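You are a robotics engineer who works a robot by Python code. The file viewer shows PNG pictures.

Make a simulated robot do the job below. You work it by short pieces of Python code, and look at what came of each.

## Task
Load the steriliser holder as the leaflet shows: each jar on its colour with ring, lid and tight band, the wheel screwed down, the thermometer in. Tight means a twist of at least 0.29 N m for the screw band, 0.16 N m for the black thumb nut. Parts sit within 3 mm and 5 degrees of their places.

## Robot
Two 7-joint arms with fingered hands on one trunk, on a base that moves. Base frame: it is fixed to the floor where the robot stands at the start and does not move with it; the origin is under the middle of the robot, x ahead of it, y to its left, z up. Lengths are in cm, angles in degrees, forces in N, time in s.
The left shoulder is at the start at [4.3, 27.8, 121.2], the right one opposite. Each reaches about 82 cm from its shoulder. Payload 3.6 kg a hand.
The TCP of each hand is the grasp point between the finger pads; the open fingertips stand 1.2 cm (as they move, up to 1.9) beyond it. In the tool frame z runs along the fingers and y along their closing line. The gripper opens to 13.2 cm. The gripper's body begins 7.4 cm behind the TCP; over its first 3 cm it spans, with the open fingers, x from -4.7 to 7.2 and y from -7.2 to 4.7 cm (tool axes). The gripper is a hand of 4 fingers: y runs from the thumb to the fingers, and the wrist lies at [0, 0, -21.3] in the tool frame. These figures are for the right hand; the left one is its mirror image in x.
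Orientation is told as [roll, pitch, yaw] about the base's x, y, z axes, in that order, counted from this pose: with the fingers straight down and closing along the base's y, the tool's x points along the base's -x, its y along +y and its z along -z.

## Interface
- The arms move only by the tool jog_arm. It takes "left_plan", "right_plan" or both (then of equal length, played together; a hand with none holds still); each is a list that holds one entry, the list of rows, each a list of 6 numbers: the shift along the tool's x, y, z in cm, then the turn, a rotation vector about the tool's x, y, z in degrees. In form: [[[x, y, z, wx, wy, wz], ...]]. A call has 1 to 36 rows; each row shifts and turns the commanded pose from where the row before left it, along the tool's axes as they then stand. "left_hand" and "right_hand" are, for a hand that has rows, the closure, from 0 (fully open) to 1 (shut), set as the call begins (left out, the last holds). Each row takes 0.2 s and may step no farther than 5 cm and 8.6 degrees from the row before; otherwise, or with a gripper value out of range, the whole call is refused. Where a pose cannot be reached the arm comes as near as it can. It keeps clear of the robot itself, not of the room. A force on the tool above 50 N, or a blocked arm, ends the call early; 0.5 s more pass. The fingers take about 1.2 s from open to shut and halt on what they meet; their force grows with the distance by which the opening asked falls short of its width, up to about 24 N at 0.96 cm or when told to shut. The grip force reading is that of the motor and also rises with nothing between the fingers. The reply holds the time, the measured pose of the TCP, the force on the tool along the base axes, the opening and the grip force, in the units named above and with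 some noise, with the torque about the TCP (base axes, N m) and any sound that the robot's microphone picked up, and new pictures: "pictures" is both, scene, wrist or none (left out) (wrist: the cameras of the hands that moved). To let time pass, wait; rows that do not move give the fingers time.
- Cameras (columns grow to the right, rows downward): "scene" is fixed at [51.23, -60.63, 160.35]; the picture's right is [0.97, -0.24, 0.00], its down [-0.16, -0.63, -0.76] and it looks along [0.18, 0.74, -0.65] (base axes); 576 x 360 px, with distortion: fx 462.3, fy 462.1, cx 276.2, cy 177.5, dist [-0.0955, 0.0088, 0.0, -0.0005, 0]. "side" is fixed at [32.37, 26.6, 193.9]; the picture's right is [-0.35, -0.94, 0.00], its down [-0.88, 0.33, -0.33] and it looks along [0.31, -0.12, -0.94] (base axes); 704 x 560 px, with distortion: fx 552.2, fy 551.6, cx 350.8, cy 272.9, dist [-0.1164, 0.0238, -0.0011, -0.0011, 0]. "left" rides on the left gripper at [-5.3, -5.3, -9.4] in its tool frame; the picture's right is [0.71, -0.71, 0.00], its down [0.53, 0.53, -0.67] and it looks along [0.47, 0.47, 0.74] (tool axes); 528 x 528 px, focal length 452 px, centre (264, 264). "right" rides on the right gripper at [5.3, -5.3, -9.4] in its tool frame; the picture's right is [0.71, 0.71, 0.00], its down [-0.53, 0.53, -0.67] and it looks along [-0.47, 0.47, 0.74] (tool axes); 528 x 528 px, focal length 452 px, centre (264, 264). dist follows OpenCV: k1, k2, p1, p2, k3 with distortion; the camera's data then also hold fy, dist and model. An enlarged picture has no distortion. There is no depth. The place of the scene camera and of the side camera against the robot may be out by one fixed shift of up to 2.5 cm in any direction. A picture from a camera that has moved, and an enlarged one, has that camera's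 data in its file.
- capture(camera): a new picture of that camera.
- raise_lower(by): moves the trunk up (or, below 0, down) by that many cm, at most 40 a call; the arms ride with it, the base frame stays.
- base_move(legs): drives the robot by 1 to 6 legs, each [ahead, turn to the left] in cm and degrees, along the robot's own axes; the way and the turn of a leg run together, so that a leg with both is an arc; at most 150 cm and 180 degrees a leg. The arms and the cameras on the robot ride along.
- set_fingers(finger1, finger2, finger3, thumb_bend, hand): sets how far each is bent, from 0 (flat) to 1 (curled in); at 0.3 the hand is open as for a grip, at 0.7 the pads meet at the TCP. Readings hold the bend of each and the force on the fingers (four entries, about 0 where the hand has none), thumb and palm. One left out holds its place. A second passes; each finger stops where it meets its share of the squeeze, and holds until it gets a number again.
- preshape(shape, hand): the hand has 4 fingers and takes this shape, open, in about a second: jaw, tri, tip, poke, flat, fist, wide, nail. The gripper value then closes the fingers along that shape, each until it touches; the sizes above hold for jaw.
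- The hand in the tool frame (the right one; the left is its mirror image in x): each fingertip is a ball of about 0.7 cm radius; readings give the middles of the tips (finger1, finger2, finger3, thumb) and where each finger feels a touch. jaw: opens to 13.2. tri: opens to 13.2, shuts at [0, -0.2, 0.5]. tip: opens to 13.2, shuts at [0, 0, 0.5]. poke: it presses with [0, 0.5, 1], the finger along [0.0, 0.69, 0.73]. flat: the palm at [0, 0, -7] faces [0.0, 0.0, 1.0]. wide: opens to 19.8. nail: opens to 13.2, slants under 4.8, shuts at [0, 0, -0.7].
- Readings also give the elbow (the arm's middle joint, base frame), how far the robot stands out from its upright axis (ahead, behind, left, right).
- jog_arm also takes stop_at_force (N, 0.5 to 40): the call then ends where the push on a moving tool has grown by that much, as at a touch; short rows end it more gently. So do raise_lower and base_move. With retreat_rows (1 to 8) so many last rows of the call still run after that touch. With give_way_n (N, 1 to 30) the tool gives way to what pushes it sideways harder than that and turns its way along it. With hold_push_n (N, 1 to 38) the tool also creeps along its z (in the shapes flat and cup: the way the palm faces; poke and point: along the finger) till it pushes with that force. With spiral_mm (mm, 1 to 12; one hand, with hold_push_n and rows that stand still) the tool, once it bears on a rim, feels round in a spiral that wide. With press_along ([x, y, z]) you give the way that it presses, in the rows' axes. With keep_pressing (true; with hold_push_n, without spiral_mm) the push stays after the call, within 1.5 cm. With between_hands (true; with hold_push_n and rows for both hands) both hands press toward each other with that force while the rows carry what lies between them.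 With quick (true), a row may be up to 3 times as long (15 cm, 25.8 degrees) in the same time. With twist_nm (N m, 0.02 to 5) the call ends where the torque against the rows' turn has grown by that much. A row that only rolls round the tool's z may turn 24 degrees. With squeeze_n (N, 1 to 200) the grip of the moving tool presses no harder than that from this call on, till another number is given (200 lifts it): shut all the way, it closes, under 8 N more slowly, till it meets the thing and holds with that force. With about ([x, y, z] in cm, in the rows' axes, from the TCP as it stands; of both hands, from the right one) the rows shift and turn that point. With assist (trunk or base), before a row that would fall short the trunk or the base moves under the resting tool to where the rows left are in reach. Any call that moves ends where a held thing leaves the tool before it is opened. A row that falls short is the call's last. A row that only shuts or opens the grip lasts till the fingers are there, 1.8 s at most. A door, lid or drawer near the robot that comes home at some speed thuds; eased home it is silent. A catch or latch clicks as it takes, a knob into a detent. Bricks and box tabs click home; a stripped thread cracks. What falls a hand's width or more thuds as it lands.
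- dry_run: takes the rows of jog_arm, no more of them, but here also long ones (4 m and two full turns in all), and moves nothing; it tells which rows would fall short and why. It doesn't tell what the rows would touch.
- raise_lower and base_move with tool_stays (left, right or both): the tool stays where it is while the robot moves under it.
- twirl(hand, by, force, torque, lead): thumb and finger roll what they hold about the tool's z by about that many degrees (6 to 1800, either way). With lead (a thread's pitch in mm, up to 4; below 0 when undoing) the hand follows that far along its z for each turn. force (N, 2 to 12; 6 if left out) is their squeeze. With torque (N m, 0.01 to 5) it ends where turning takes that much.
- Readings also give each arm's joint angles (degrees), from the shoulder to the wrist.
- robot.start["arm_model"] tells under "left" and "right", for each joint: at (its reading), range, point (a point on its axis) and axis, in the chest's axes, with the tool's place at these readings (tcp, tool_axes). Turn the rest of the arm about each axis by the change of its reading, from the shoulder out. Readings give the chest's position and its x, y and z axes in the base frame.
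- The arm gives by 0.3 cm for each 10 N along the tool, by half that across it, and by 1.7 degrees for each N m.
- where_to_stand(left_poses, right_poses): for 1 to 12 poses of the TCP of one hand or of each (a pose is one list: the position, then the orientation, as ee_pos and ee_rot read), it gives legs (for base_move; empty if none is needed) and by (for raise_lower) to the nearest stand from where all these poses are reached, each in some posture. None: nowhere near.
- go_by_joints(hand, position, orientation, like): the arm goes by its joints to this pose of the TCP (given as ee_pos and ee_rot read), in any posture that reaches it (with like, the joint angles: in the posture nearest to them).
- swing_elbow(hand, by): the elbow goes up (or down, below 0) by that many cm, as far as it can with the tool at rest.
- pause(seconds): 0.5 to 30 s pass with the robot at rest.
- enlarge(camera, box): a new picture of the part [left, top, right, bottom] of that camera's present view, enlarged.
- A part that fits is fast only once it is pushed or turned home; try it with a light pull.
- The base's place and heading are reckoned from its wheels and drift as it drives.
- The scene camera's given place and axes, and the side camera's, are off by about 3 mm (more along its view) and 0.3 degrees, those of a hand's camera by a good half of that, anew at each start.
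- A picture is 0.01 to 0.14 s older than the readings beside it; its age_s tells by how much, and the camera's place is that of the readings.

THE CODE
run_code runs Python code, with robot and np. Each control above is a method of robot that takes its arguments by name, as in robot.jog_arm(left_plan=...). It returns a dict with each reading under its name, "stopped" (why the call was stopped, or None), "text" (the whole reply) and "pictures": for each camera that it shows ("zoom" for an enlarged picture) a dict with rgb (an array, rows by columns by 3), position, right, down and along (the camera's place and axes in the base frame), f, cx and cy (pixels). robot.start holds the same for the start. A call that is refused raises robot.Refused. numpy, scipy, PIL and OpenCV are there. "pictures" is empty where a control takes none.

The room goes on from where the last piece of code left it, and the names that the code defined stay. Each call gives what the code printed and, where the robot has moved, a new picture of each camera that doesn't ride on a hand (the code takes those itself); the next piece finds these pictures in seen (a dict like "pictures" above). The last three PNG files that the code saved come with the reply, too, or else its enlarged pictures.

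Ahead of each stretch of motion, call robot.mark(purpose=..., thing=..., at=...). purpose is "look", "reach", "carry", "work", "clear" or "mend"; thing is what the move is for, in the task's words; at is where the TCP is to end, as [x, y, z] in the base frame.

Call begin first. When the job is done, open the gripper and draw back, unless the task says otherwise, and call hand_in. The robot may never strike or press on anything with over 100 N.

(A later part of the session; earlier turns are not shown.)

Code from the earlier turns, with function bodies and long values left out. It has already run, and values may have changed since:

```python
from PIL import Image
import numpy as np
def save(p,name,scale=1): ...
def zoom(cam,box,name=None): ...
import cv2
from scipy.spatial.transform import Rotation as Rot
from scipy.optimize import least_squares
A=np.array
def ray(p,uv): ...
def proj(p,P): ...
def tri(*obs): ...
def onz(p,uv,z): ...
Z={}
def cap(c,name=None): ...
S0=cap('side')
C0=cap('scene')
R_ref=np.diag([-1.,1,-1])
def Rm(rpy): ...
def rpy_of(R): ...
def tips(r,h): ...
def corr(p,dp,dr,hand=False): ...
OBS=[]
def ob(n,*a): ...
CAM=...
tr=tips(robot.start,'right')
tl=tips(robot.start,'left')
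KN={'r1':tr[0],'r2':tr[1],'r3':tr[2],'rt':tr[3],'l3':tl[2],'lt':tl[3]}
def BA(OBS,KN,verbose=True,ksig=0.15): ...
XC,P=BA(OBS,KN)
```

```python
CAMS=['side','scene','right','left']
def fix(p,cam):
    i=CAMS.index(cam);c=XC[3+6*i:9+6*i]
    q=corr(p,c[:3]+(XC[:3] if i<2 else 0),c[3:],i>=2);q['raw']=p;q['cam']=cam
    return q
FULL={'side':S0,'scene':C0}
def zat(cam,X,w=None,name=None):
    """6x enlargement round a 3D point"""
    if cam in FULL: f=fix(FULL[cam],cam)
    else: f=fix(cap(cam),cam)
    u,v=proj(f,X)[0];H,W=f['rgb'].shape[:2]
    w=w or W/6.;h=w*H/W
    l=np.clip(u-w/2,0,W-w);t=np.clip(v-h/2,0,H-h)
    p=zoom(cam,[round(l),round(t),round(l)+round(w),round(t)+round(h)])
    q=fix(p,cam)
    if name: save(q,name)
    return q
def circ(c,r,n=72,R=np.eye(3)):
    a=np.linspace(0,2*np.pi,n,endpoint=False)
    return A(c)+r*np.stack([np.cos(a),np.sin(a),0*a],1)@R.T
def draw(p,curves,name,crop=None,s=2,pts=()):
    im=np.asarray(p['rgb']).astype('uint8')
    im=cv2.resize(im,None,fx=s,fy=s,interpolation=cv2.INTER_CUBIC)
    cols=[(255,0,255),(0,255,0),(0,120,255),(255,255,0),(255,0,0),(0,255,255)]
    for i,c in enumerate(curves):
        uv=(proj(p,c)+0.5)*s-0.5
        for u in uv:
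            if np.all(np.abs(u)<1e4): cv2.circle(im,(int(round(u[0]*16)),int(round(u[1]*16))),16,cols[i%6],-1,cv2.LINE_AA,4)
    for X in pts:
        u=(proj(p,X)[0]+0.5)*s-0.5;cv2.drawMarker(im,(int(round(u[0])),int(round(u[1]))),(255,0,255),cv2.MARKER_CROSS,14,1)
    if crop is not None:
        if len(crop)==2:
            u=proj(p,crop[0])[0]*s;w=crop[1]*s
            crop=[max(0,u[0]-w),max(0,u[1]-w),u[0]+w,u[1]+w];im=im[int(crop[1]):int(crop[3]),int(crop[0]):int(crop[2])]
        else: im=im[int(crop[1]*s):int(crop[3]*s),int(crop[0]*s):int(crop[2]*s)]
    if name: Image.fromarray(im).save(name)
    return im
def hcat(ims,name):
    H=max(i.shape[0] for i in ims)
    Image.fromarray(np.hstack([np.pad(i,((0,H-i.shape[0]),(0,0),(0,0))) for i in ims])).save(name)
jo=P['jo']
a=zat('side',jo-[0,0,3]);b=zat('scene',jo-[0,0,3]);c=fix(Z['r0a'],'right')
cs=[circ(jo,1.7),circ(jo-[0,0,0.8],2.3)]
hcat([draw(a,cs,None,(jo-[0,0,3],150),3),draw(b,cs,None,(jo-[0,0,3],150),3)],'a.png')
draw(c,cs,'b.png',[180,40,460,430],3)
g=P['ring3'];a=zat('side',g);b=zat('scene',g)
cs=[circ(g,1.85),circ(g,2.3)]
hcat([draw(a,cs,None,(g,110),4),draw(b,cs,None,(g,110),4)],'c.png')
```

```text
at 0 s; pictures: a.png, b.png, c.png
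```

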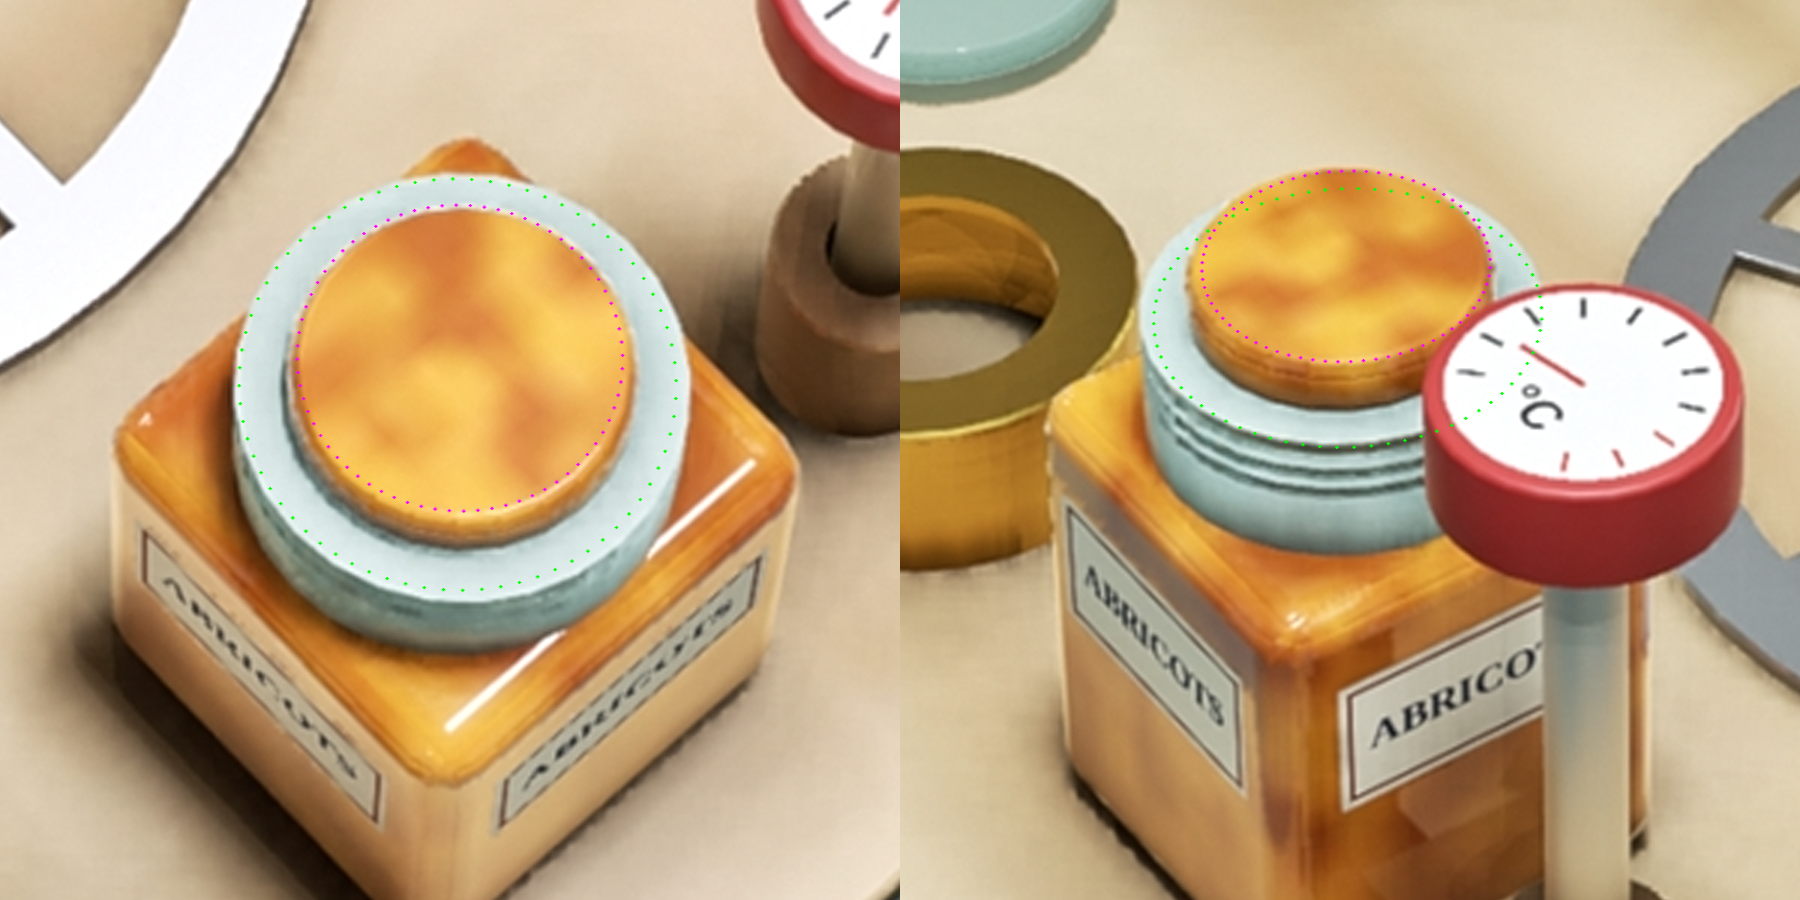

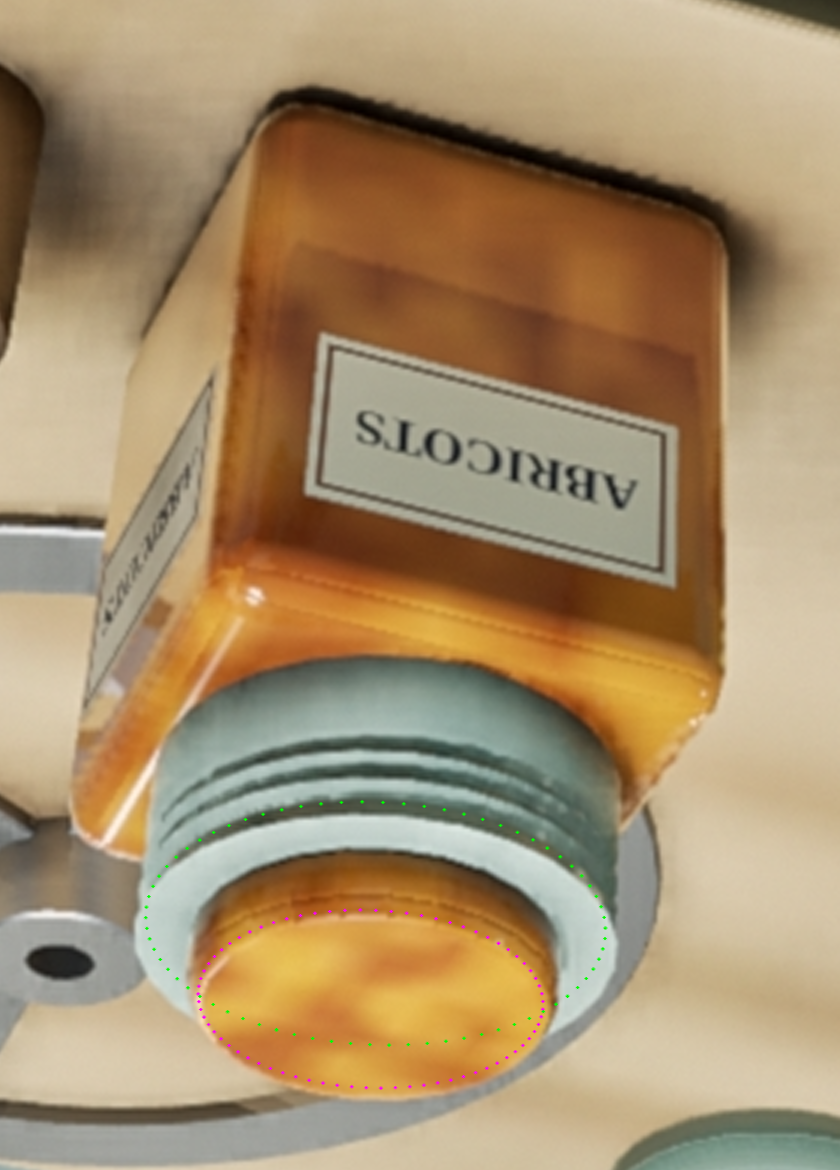

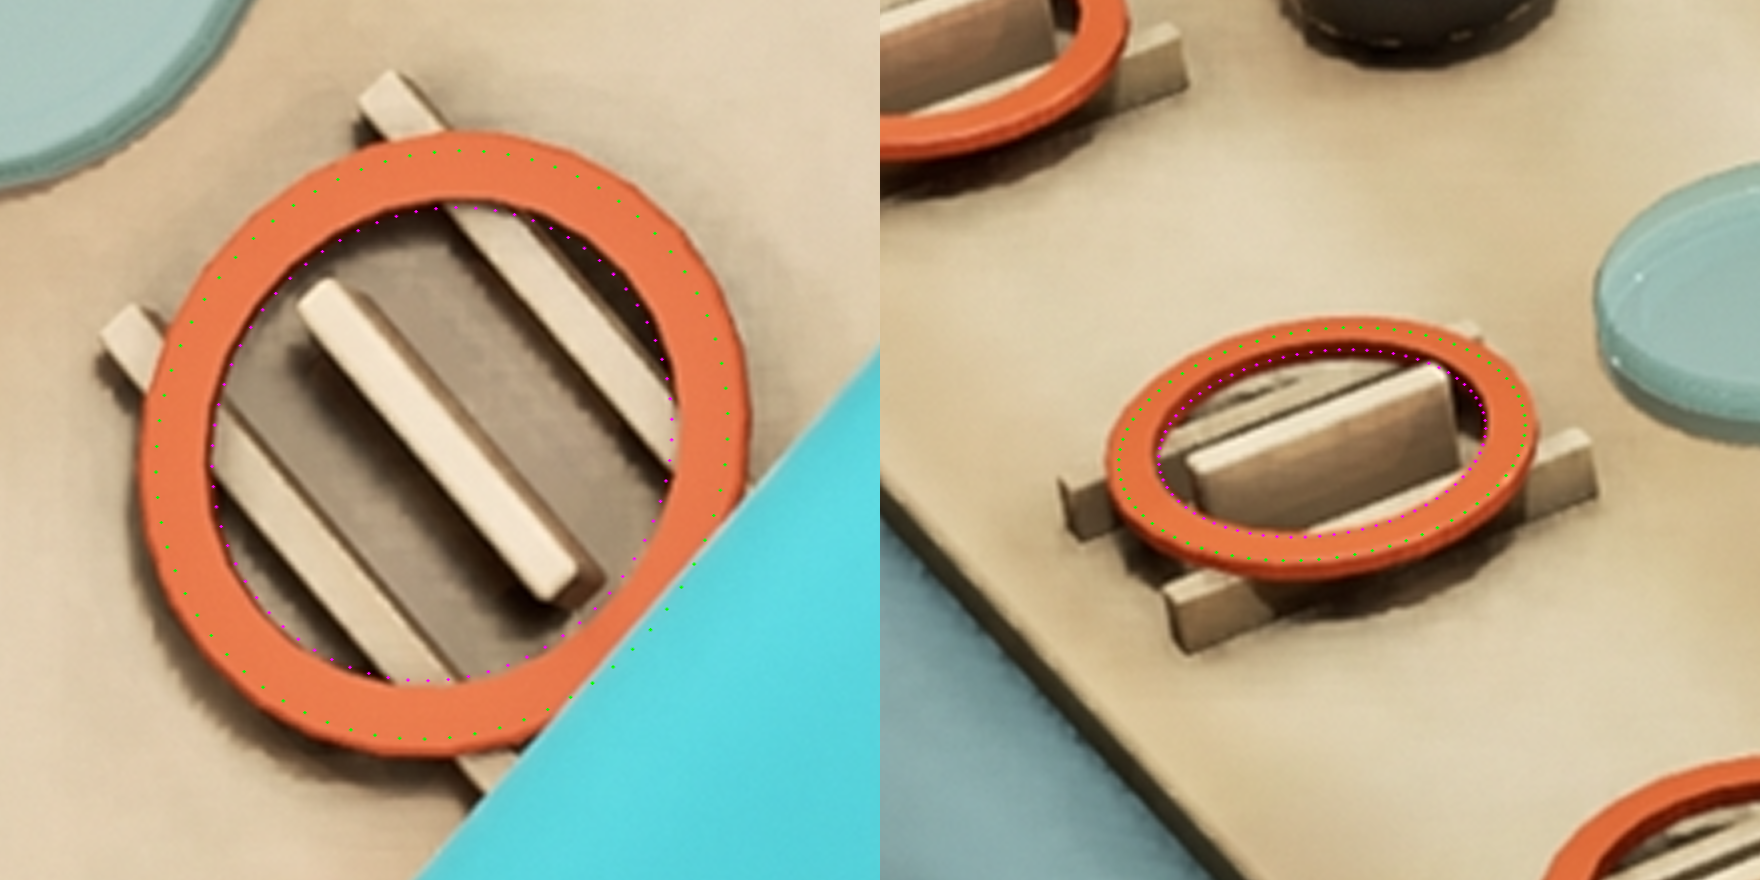

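```python
from scipy.ndimage import map_coordinates,gaussian_filter
def edges(p,X,T,w,sig=0.9,thr=5):
    """X model points, T nearby points along the curve; returns found edge pixel, normal, strength"""
    if '_g' not in p: p['_g']=np.stack([gaussian_filter(np.asarray(p['rgb'],float)[...,i],sig) for i in range(3)],0)
    uv=proj(p,X);t=proj(p,T)-uv;t/=np.linalg.norm(t,axis=1)[:,None];n=np.stack([t[:,1],-t[:,0]],1)
    s=np.arange(-w-0.5,w+0.51,0.25)
    Q=uv[:,None]+s[None,:,None]*n[:,None]
    V=np.stack([map_coordinates(g,[Q[...,1],Q[...,0]],order=1,mode='nearest') for g in p['_g']],-1)
    G=np.linalg.norm(V[:,4:]-V[:,:-4],axis=-1);s2=s[2:-2]
    k=G.argmax(1);st=G.max(1);H,W=p['_g'].shape[1:]
    ok=(k>0)&(k<len(s2)-1)&(st>thr)&(uv[:,0]>2)&(uv[:,0]<W-3)&(uv[:,1]>2)&(uv[:,1]<H-3)
    return uv+s2[k][:,None]*n,n,ok
def fitc(views,c,rings,fixz=False,fixr=False,ws=(6,4,2.5,2),n=90,verbose=False):
    """rings: list of (dz, r[, part]); part 'far'/'near'/None; all concentric"""
    c=A(c,float);rs=A([g[1] for g in rings],float);a=np.linspace(0,2*np.pi,n,endpoint=False)
    U=np.stack([np.cos(a),np.sin(a),0*a],1);U2=np.stack([np.cos(a+.01),np.sin(a+.01),0*a],1)
    for w in ws:
        D=[]
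        for p in views:
            for j,g in enumerate(rings):
                o=c+[0,0,g[0]];e,nn,ok=edges(p,o+rs[j]*U,o+rs[j]*U2,w)
                if len(g)>2 and g[2]:
                    d=(A(p['position'])-c)[:2];d/=np.linalg.norm(d);dd=U[:,:2]@d
                    ok&=(dd<0.05) if g[2]=='far' else (dd>-0.05)
                D.append((p,j,U[ok],e[ok],nn[ok]))
        def res(x):
            cc=A([x[0],x[1],c[2] if fixz else x[2]]);rr=rs if fixr else x[3:]
            return np.concatenate([((proj(p,cc+[0,0,rings[j][0]]+rr[j]*u)-e)*nn).sum(1) for p,j,u,e,nn in D if len(u)])
        s=least_squares(res,np.r_[c,rs],loss='cauchy',f_scale=0.6)
        c=A([s.x[0],s.x[1],c[2] if fixz else s.x[2]]); rs=rs if fixr else s.x[3:]
    r=res(s.x)
    return c,rs,(int((abs(r)<1).sum()),round(float(np.median(abs(r))),2))
V={}
def two(n,X): V[n]=[zat('side',X),zat('scene',X)];return V[n]
P['band3']=onz(fix(Z['ls'],'side'),(291,86),89.2)
P['ring1']=onz(fix(Z['rc'],'scene'),(238,202),87.8);P['ring2']=onz(fix(Z['rc'],'scene'),(113,76),87.8)
for n in ['band1','band2','band3','band4']:
    print(n,*fitc(two(n,P[n]),P[n],[(0,1.7),(0,2.8)]))
for n in ['ring1','ring2','ring3','ring4']:
    print(n,*fitc(two(n,P[n]),P[n],[(0,1.9,'near'),(0,2.45,'far')]))
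for n in ['lid1','lid2','lid3','lid4']:
    print(n,*fitc(two(n,P[n]),P[n],[(0,2.4,'far'),(-0.6,2.4,'near')]))
n='lid3';g=P[n];a,b=V[n]
cs=[circ(g,2.4),circ(g-[0,0,.7],2.4)]
hcat([draw(a,cs,None,(g,100),4),draw(b,cs,None,(g,100),4)],'a.png')
n='band2';g=P[n];a,b=V[n]
cs=[circ(g,2.8),circ(g,1.7),circ(g-[0,0,2.4],2.8)]
hcat([draw(a,cs,None,(g,120),3.5),draw(b,cs,None,(g,120),3.5)],'b.png')
n='nut';g=P[n];a,b=two(n,g)
cs=[circ(g,1.6),circ(g,.4),circ(g-[0,0,1.8],1.6)]
hcat([draw(a,cs,None,(g,80),5),draw(b,cs,None,(g,80),5)],'c.png')
```

```text
band1 [59.75 18.05 89.23] [1.78 2.79] (340, 0.25)
band2 [67.42 29.33 89.24] [1.77 2.78] (297, 0.27)
band3 [64.38 49.79 89.24] [1.76 2.83] (244, 0.49)
band4 [54.92 58.58 89.27] [1.76 2.82] (294, 0.48)
ring1 [55.75 24.39 87.88] [1.89 2.43] (145, 0.25)
ring2 [51.68 34.08 87.86] [1.89 2.42] (136, 0.25)
ring3 [47.59 43.73 87.88] [1.89 2.43] (171, 0.26)
ring4 [43.52 53.42 87.86] [1.89 2.43] (165, 0.25)
lid1 [61.45 26.82 87.47] [2.45 2.45] (137, 0.33)
lid2 [76.01 27.91 87.44] [2.46 2.43] (135, 0.29)
lid3 [53.29 46.17 87.43] [2.46 2.44] (134, 0.33)
lid4 [62.57 61.13 87.43] [2.47 2.44] (130, 0.43)
at 0 s; pictures: a.png, b.png, c.png
```

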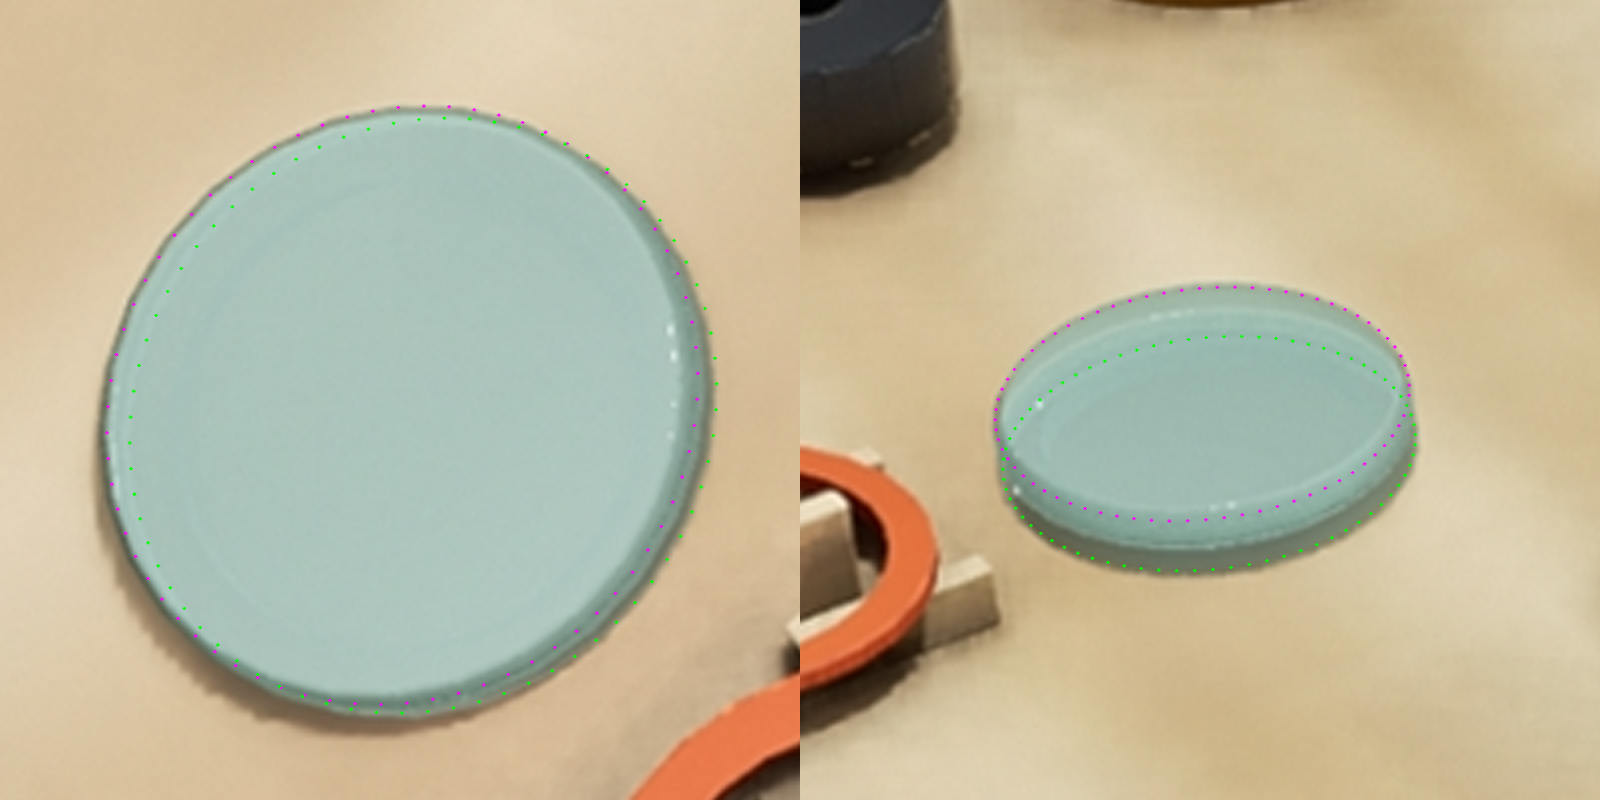

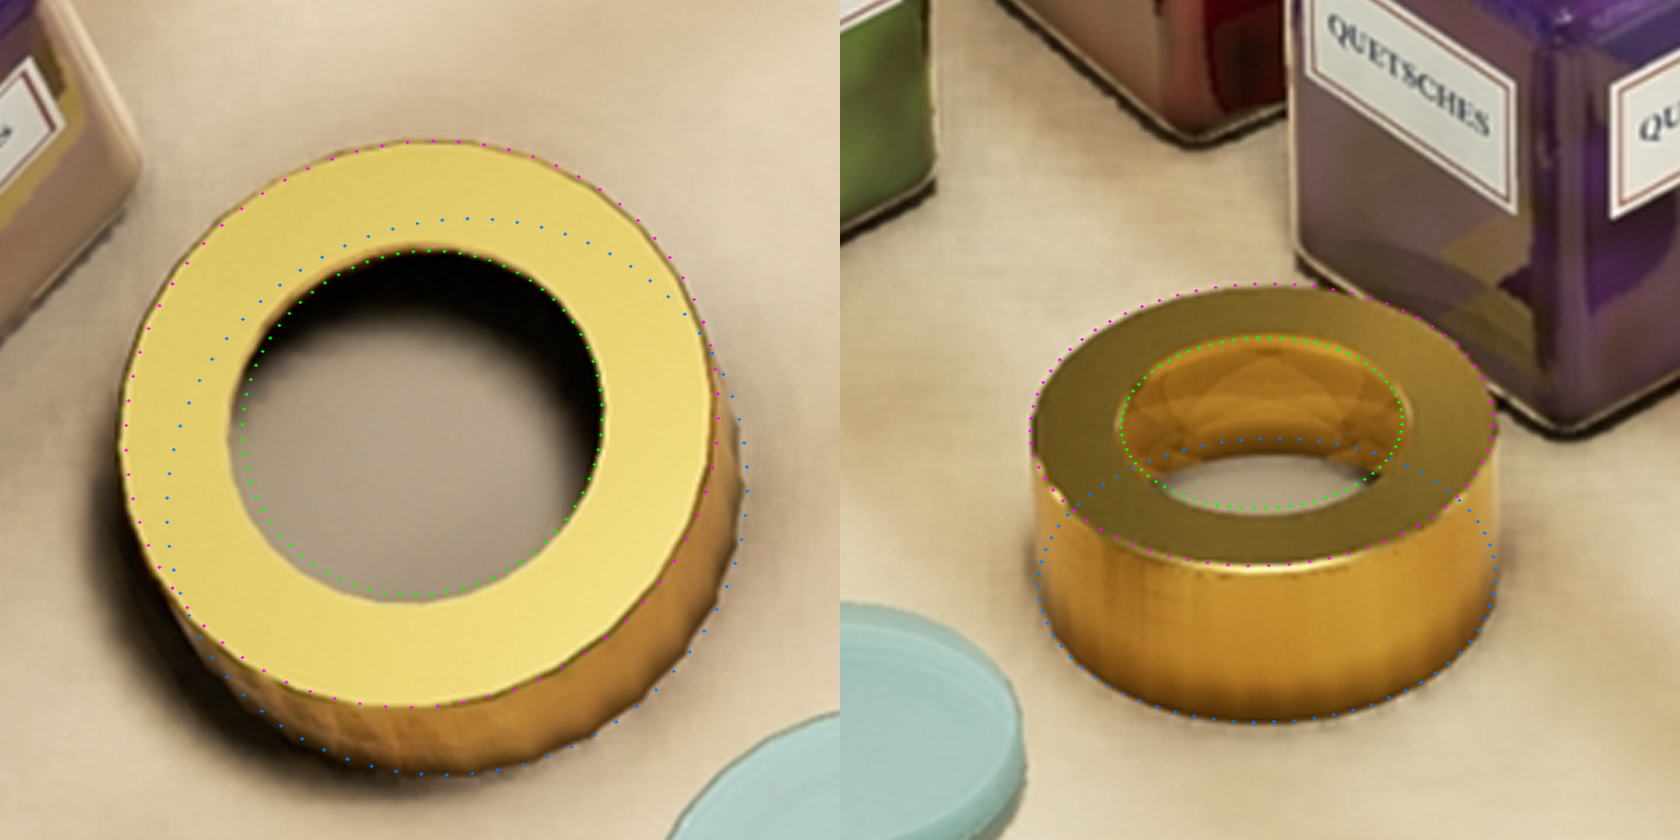

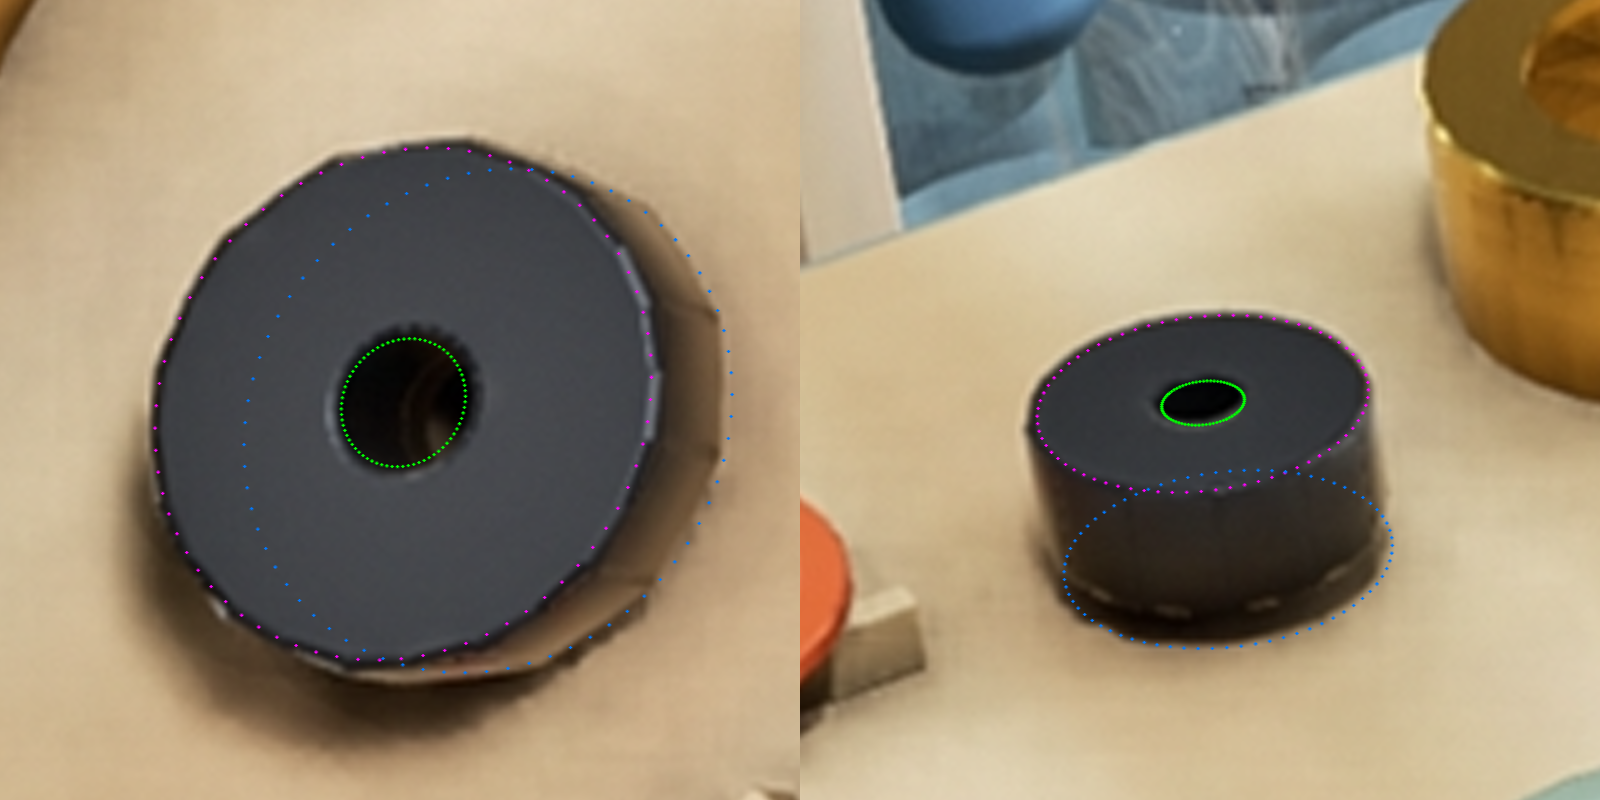

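```python
for n in ['band1','band2','band3','band4']: P[n]=fitc(V[n],P[n],[(0,1.77),(0,2.8)])[0]
for n in ['ring1','ring2','ring3','ring4']: P[n]=fitc(V[n],P[n],[(0,1.9,'near'),(0,2.45,'far')])[0]
for n in ['lid1','lid2','lid3','lid4']: P[n]=fitc(V[n],P[n],[(0,2.45,'far'),(-0.6,2.45,'near')])[0]
c,r,q=fitc(V['nut'],P['nut'],[(0,1.62,'far'),(0,.45)],ws=(3,2));print('nut',c,r,q);P['nut']=c
for n in ['jo','jp','jr','jg']:
    two(n,P[n]-[0,0,3.5]);c,r,q=fitc(V[n],P[n]-[0,0,.8],[(0,2.4),(0,1.8,'near'),(0.75,1.8,'far')],ws=(4,3,2));print(n,c,r,q);P[n+'n']=c
H0=A([82.66,-11.7,86.62])
V['H']=[zat('side',H0+[0,0,2]),zat('scene',H0+[0,0,2],w=130)]
def Rz(a): return Rot.from_euler('z',a,degrees=True).as_matrix()
def sq(c,h,yaw,n=12,t0=1.0):
    t=np.linspace(-t0,t0,n)*h;e=np.stack([np.full(n,h),t,0*t],1)
    return np.concatenate([A(c)+e@Rz(yaw+90*k).T for k in range(4)])
for n,k in zip('grop','GROP'):
    print(n,*fitc(V['H'],P[n],[(0,1.0)]))
P['G']=tri((fix(Z['hs'],'side'),(179,275)),(fix(Z['hc'],'scene'),(273,88)))[0];P['P']=tri((fix(Z['hs'],'side'),(328,146)),(fix(Z['hc'],'scene'),(387,182)))[0]
for k in 'GROP':
    c,r,q=fitc(V['H'],P[k],[(0,1.65)]);print(k,c,r,q);P[k]=c
print('plate',*fitc(V['H'],H0,[(0,12.2,'far')]))
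cs=[sq(P[k]+[0,0,2.4],3.1,22.4) for k in 'GROP']
draw(V['H'][0],cs,'a.png',None,2);draw(V['H'][1],cs,'b.png',None,2.5)
hcat([draw(v,[sq(P['jgn']-[0,0,1.9],2.75,22.4),sq([*P['jgn'][:2],86.8],2.75,22.4)],None,(P['jgn']-[0,0,3.5],170),2.5) for v in V['jg']],'c.png')
```

```text
nut [49.52 54.23 88.71] [1.64 0.45] (227, 0.46)
jo [63.77  9.83 95.19] [2.39 1.83 1.7 ] (248, 0.35)
jp [72.61 34.57 95.19] [2.4  1.81 1.71] (279, 0.27)
jr [69.61 41.63 95.19] [2.39 1.81 1.71] (300, 0.3)
jg [61.41 39.26 95.17] [2.39 1.82 1.72] (308, 0.26)
g [82.32 -0.58 86.56] [1.1] (160, 0.25)
r [74.97 -3.67 86.58] [1.08] (110, 0.24)
o [  638.09  -546.89 -1075.42] [12.87] (62, 0.22)
p [ 90.33 -19.72  86.63] [1.09] (160, 0.24)
G [85.43 -4.9  86.57] [1.78] (142, 0.23)
R [75.87 -8.92 86.56] [1.78] (171, 0.25)
O [ 79.87 -18.5   86.57] [1.79] (135, 0.29)
P [ 89.44 -14.47  86.59] [1.78] (146, 0.25)
plate [ 82.52 -11.61  87.54] [11.82] (20, 0.3)
at 0 s; pictures: a.png, b.png, c.png
```

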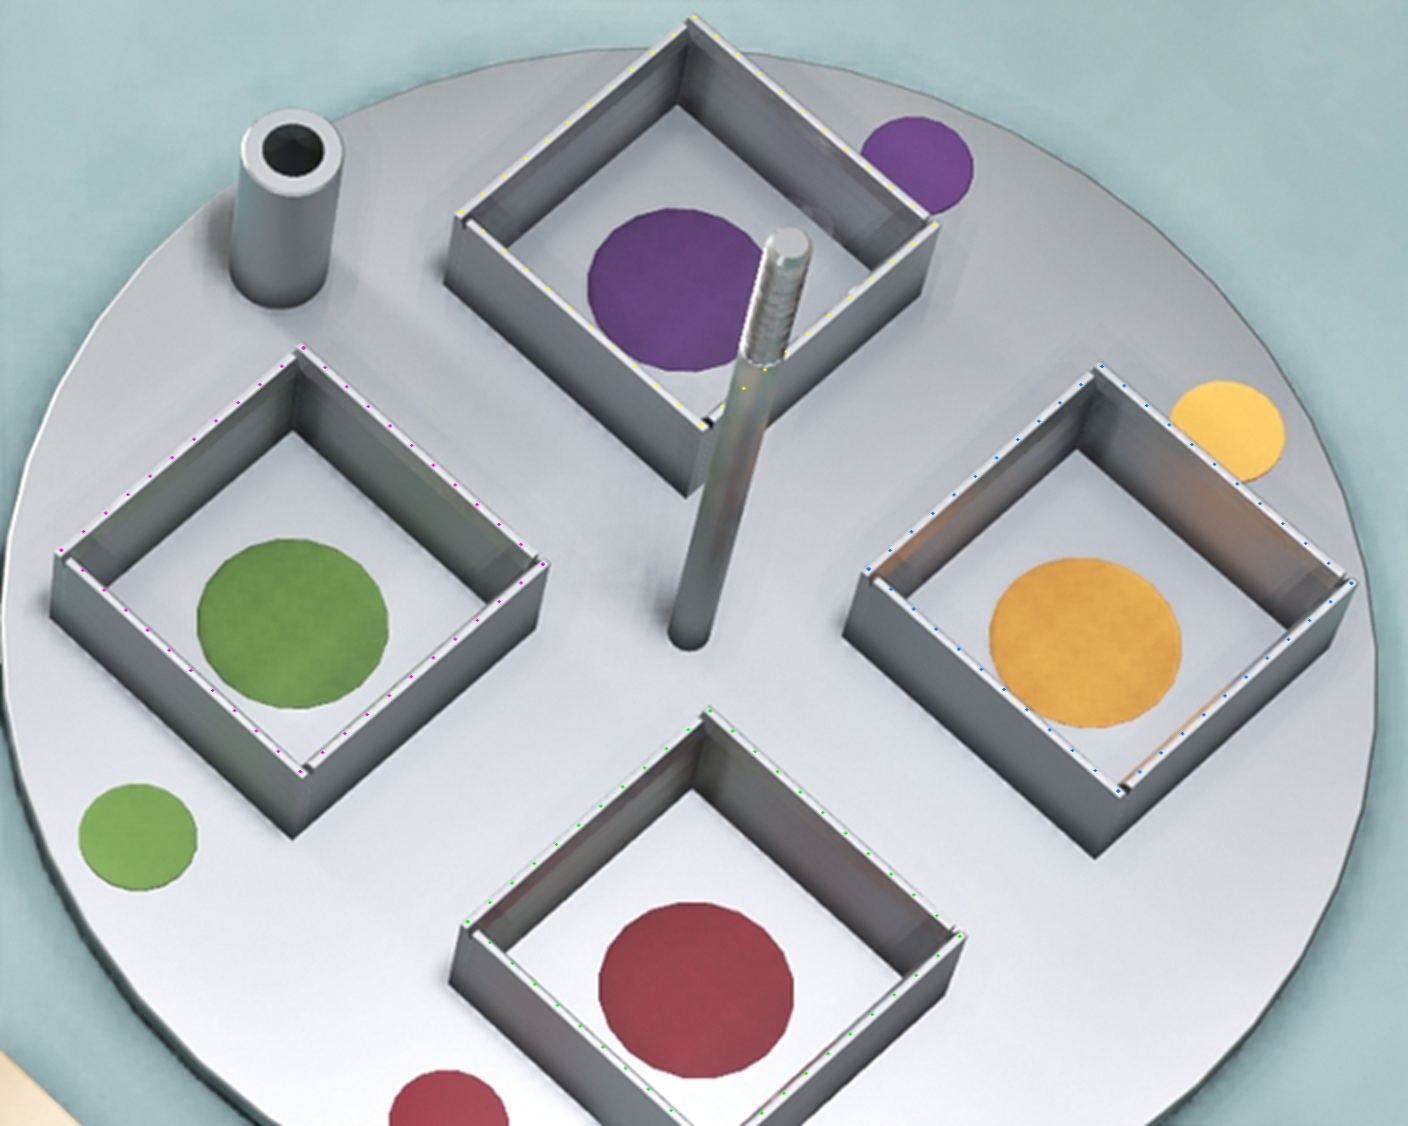

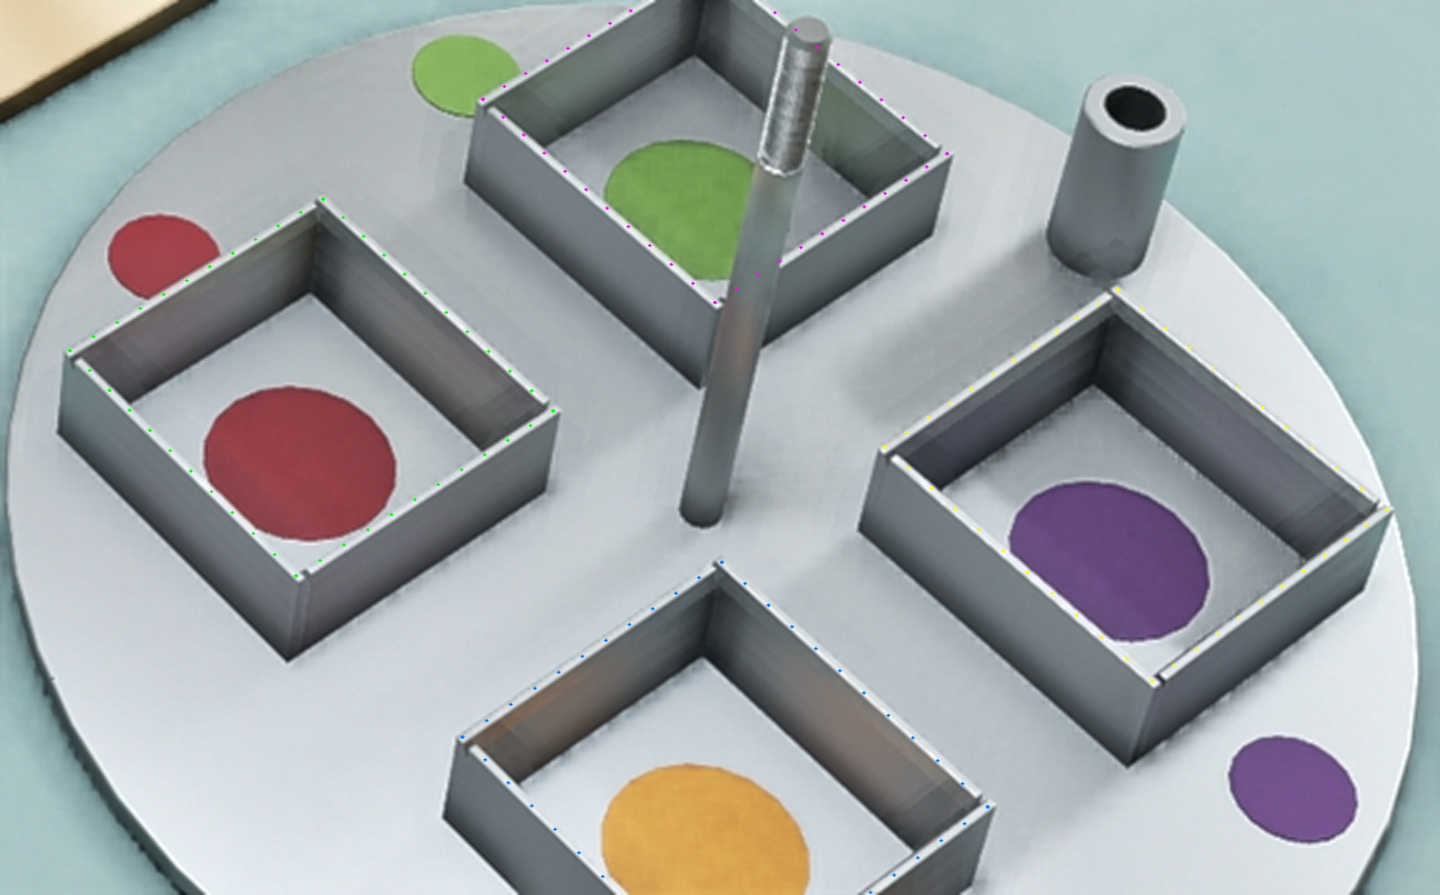

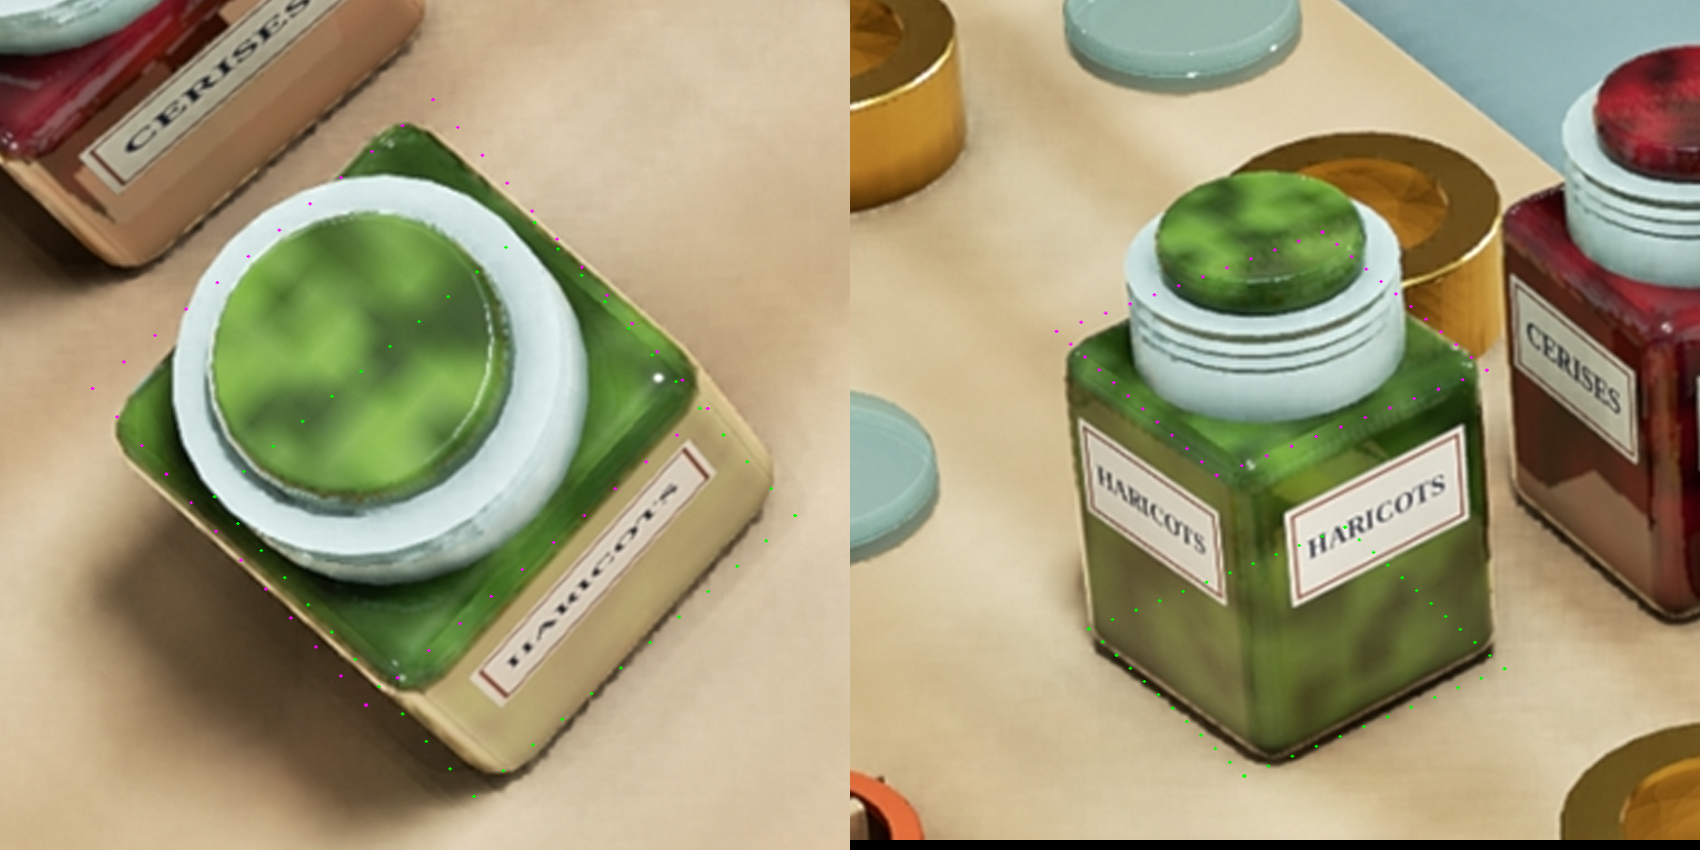

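```python
a,b=V['jg'];cc=P['jgn']-[0,0,3.5]
def uncrop(p,X,w,s,xy,off=0):
    u=proj(p,X)[0]*s;x0=int(max(0,u[0]-w*s));y0=int(max(0,u[1]-w*s))
    return ((xy[0]-off+x0+0.5)/s-0.5,(xy[1]+y0+0.5)/s-0.5)
for sa,sb in [((470,680),(1079,419)),((688,440),(1219,506)),((717,470),(1228,604)),((502,706),(1086,513))]:
    X,e=tri((a,uncrop(a,cc,170,2.5,sa)),(b,uncrop(b,cc,170,2.5,sb,850)));print(X,e,(X-P['jgn'])@Rz(22.4))
def fitlines(views,model,x0,free,ws=(3,2,1.5),prior=None):
    x=A(x0,float)
    for w in ws:
        D=[]
        for i,p in enumerate(views):
            X,T=model(x,p);e,nn,ok=edges(p,X,T,w);D.append((p,e,nn,ok))
        def res(y):
            z=x.copy();z[free]=y
            return np.concatenate([((proj(p,model(z,p)[0])-e)*nn).sum(1)[ok] for p,e,nn,ok in D])
        s=least_squares(res,x[free],loss='cauchy',f_scale=0.6);x[free]=s.x
    r=res(x[free]);return x,(int((abs(r)<0.7).sum()),len(r),round(float(np.median(abs(r))),2))
def seg(a,b,n=14):
    t=np.linspace(0.06,0.94,n)[:,None];a=A(a,float);b=A(b,float);X=a+t*(b-a);return X,X+(b-a)*0.01
```

```text
[57.96 39.62 92.12] 0.010021949620136143 [-3.05  1.64 -3.05]
[59.92 36.13 92.28] 0.03843446057083232 [-2.57 -2.33 -2.89]
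[59.95 36.11 90.22] 0.00850914524576313 [-2.55 -2.36 -4.94]
[57.95 39.6  90.14] 0.03816664149990065 [-3.07  1.63 -5.03]
at 0 s; pictures: none, as the robot has not moved
```

```python
def jar_model(x,p):
    # x: cx,cy,zneck,yaw,h,lw,z0,z1
    c=A(x[:3]);Xs=[];Ts=[]
    for k in range(4):
        R=Rz(x[3]+90*k);d=A(p['position'])-c;d/=np.linalg.norm(d)
        if p.setdefault('_vis',{}).setdefault((id(jar_model),p.get('_key'),k),R[:,0]@d>0.15):
            h,lw,z0,z1=x[4:8];C=[[h,-lw,z0],[h,lw,z0],[h,lw,z1],[h,-lw,z1]]
            for i in range(4):
                X,T=seg(c+R@C[i],c+R@C[(i+1)%4]);Xs.append(X);Ts.append(T)
    return np.concatenate(Xs),np.concatenate(Ts)
JY={};ims=[]
for n in ['jg','jo','jp','jr']:
    best=None
    for y0 in np.arange(12,36,3.):
        for v in V[n]: v['_vis']={}
        x,q=fitlines(V[n],jar_model,[*P[n+'n'],y0,2.72,2.0,-5.0,-2.98],[3],ws=(2,1.5,1))
        x,q=fitlines(V[n],jar_model,x,[3,4],ws=(1.2,1))
        if best is None or q[0]>best[1][0]: best=(x,q)
    print(n,*best);JY[n]=best[0][3];x=best[0]
    ims.append(np.vstack([cv2.resize(draw(v,[jar_model(x,v)[0],sq([*x[:2],86.85],2.7,x[3],t0=.85)],None,(P[n+'n']-[0,0,3.5],150),2.5),(750,750)) for v in V[n]]))
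hcat(ims[:2],'a.png');hcat(ims[2:],'b.png')
```

```text
jg [61.41 39.26 95.17 33.37  2.72  2.   -5.   -2.98] (78, 90, 0.26)
jo [63.77  9.83 95.19 19.2   2.7   2.   -5.   -2.98] (96, 102, 0.3)
jp [72.61 34.57 95.19 24.16  2.71  2.   -5.   -2.98] (74, 83, 0.33)
jr [69.61 41.63 95.19 26.86  2.71  2.   -5.   -2.98] (70, 75, 0.33)
at 0 s; pictures: a.png, b.png
```

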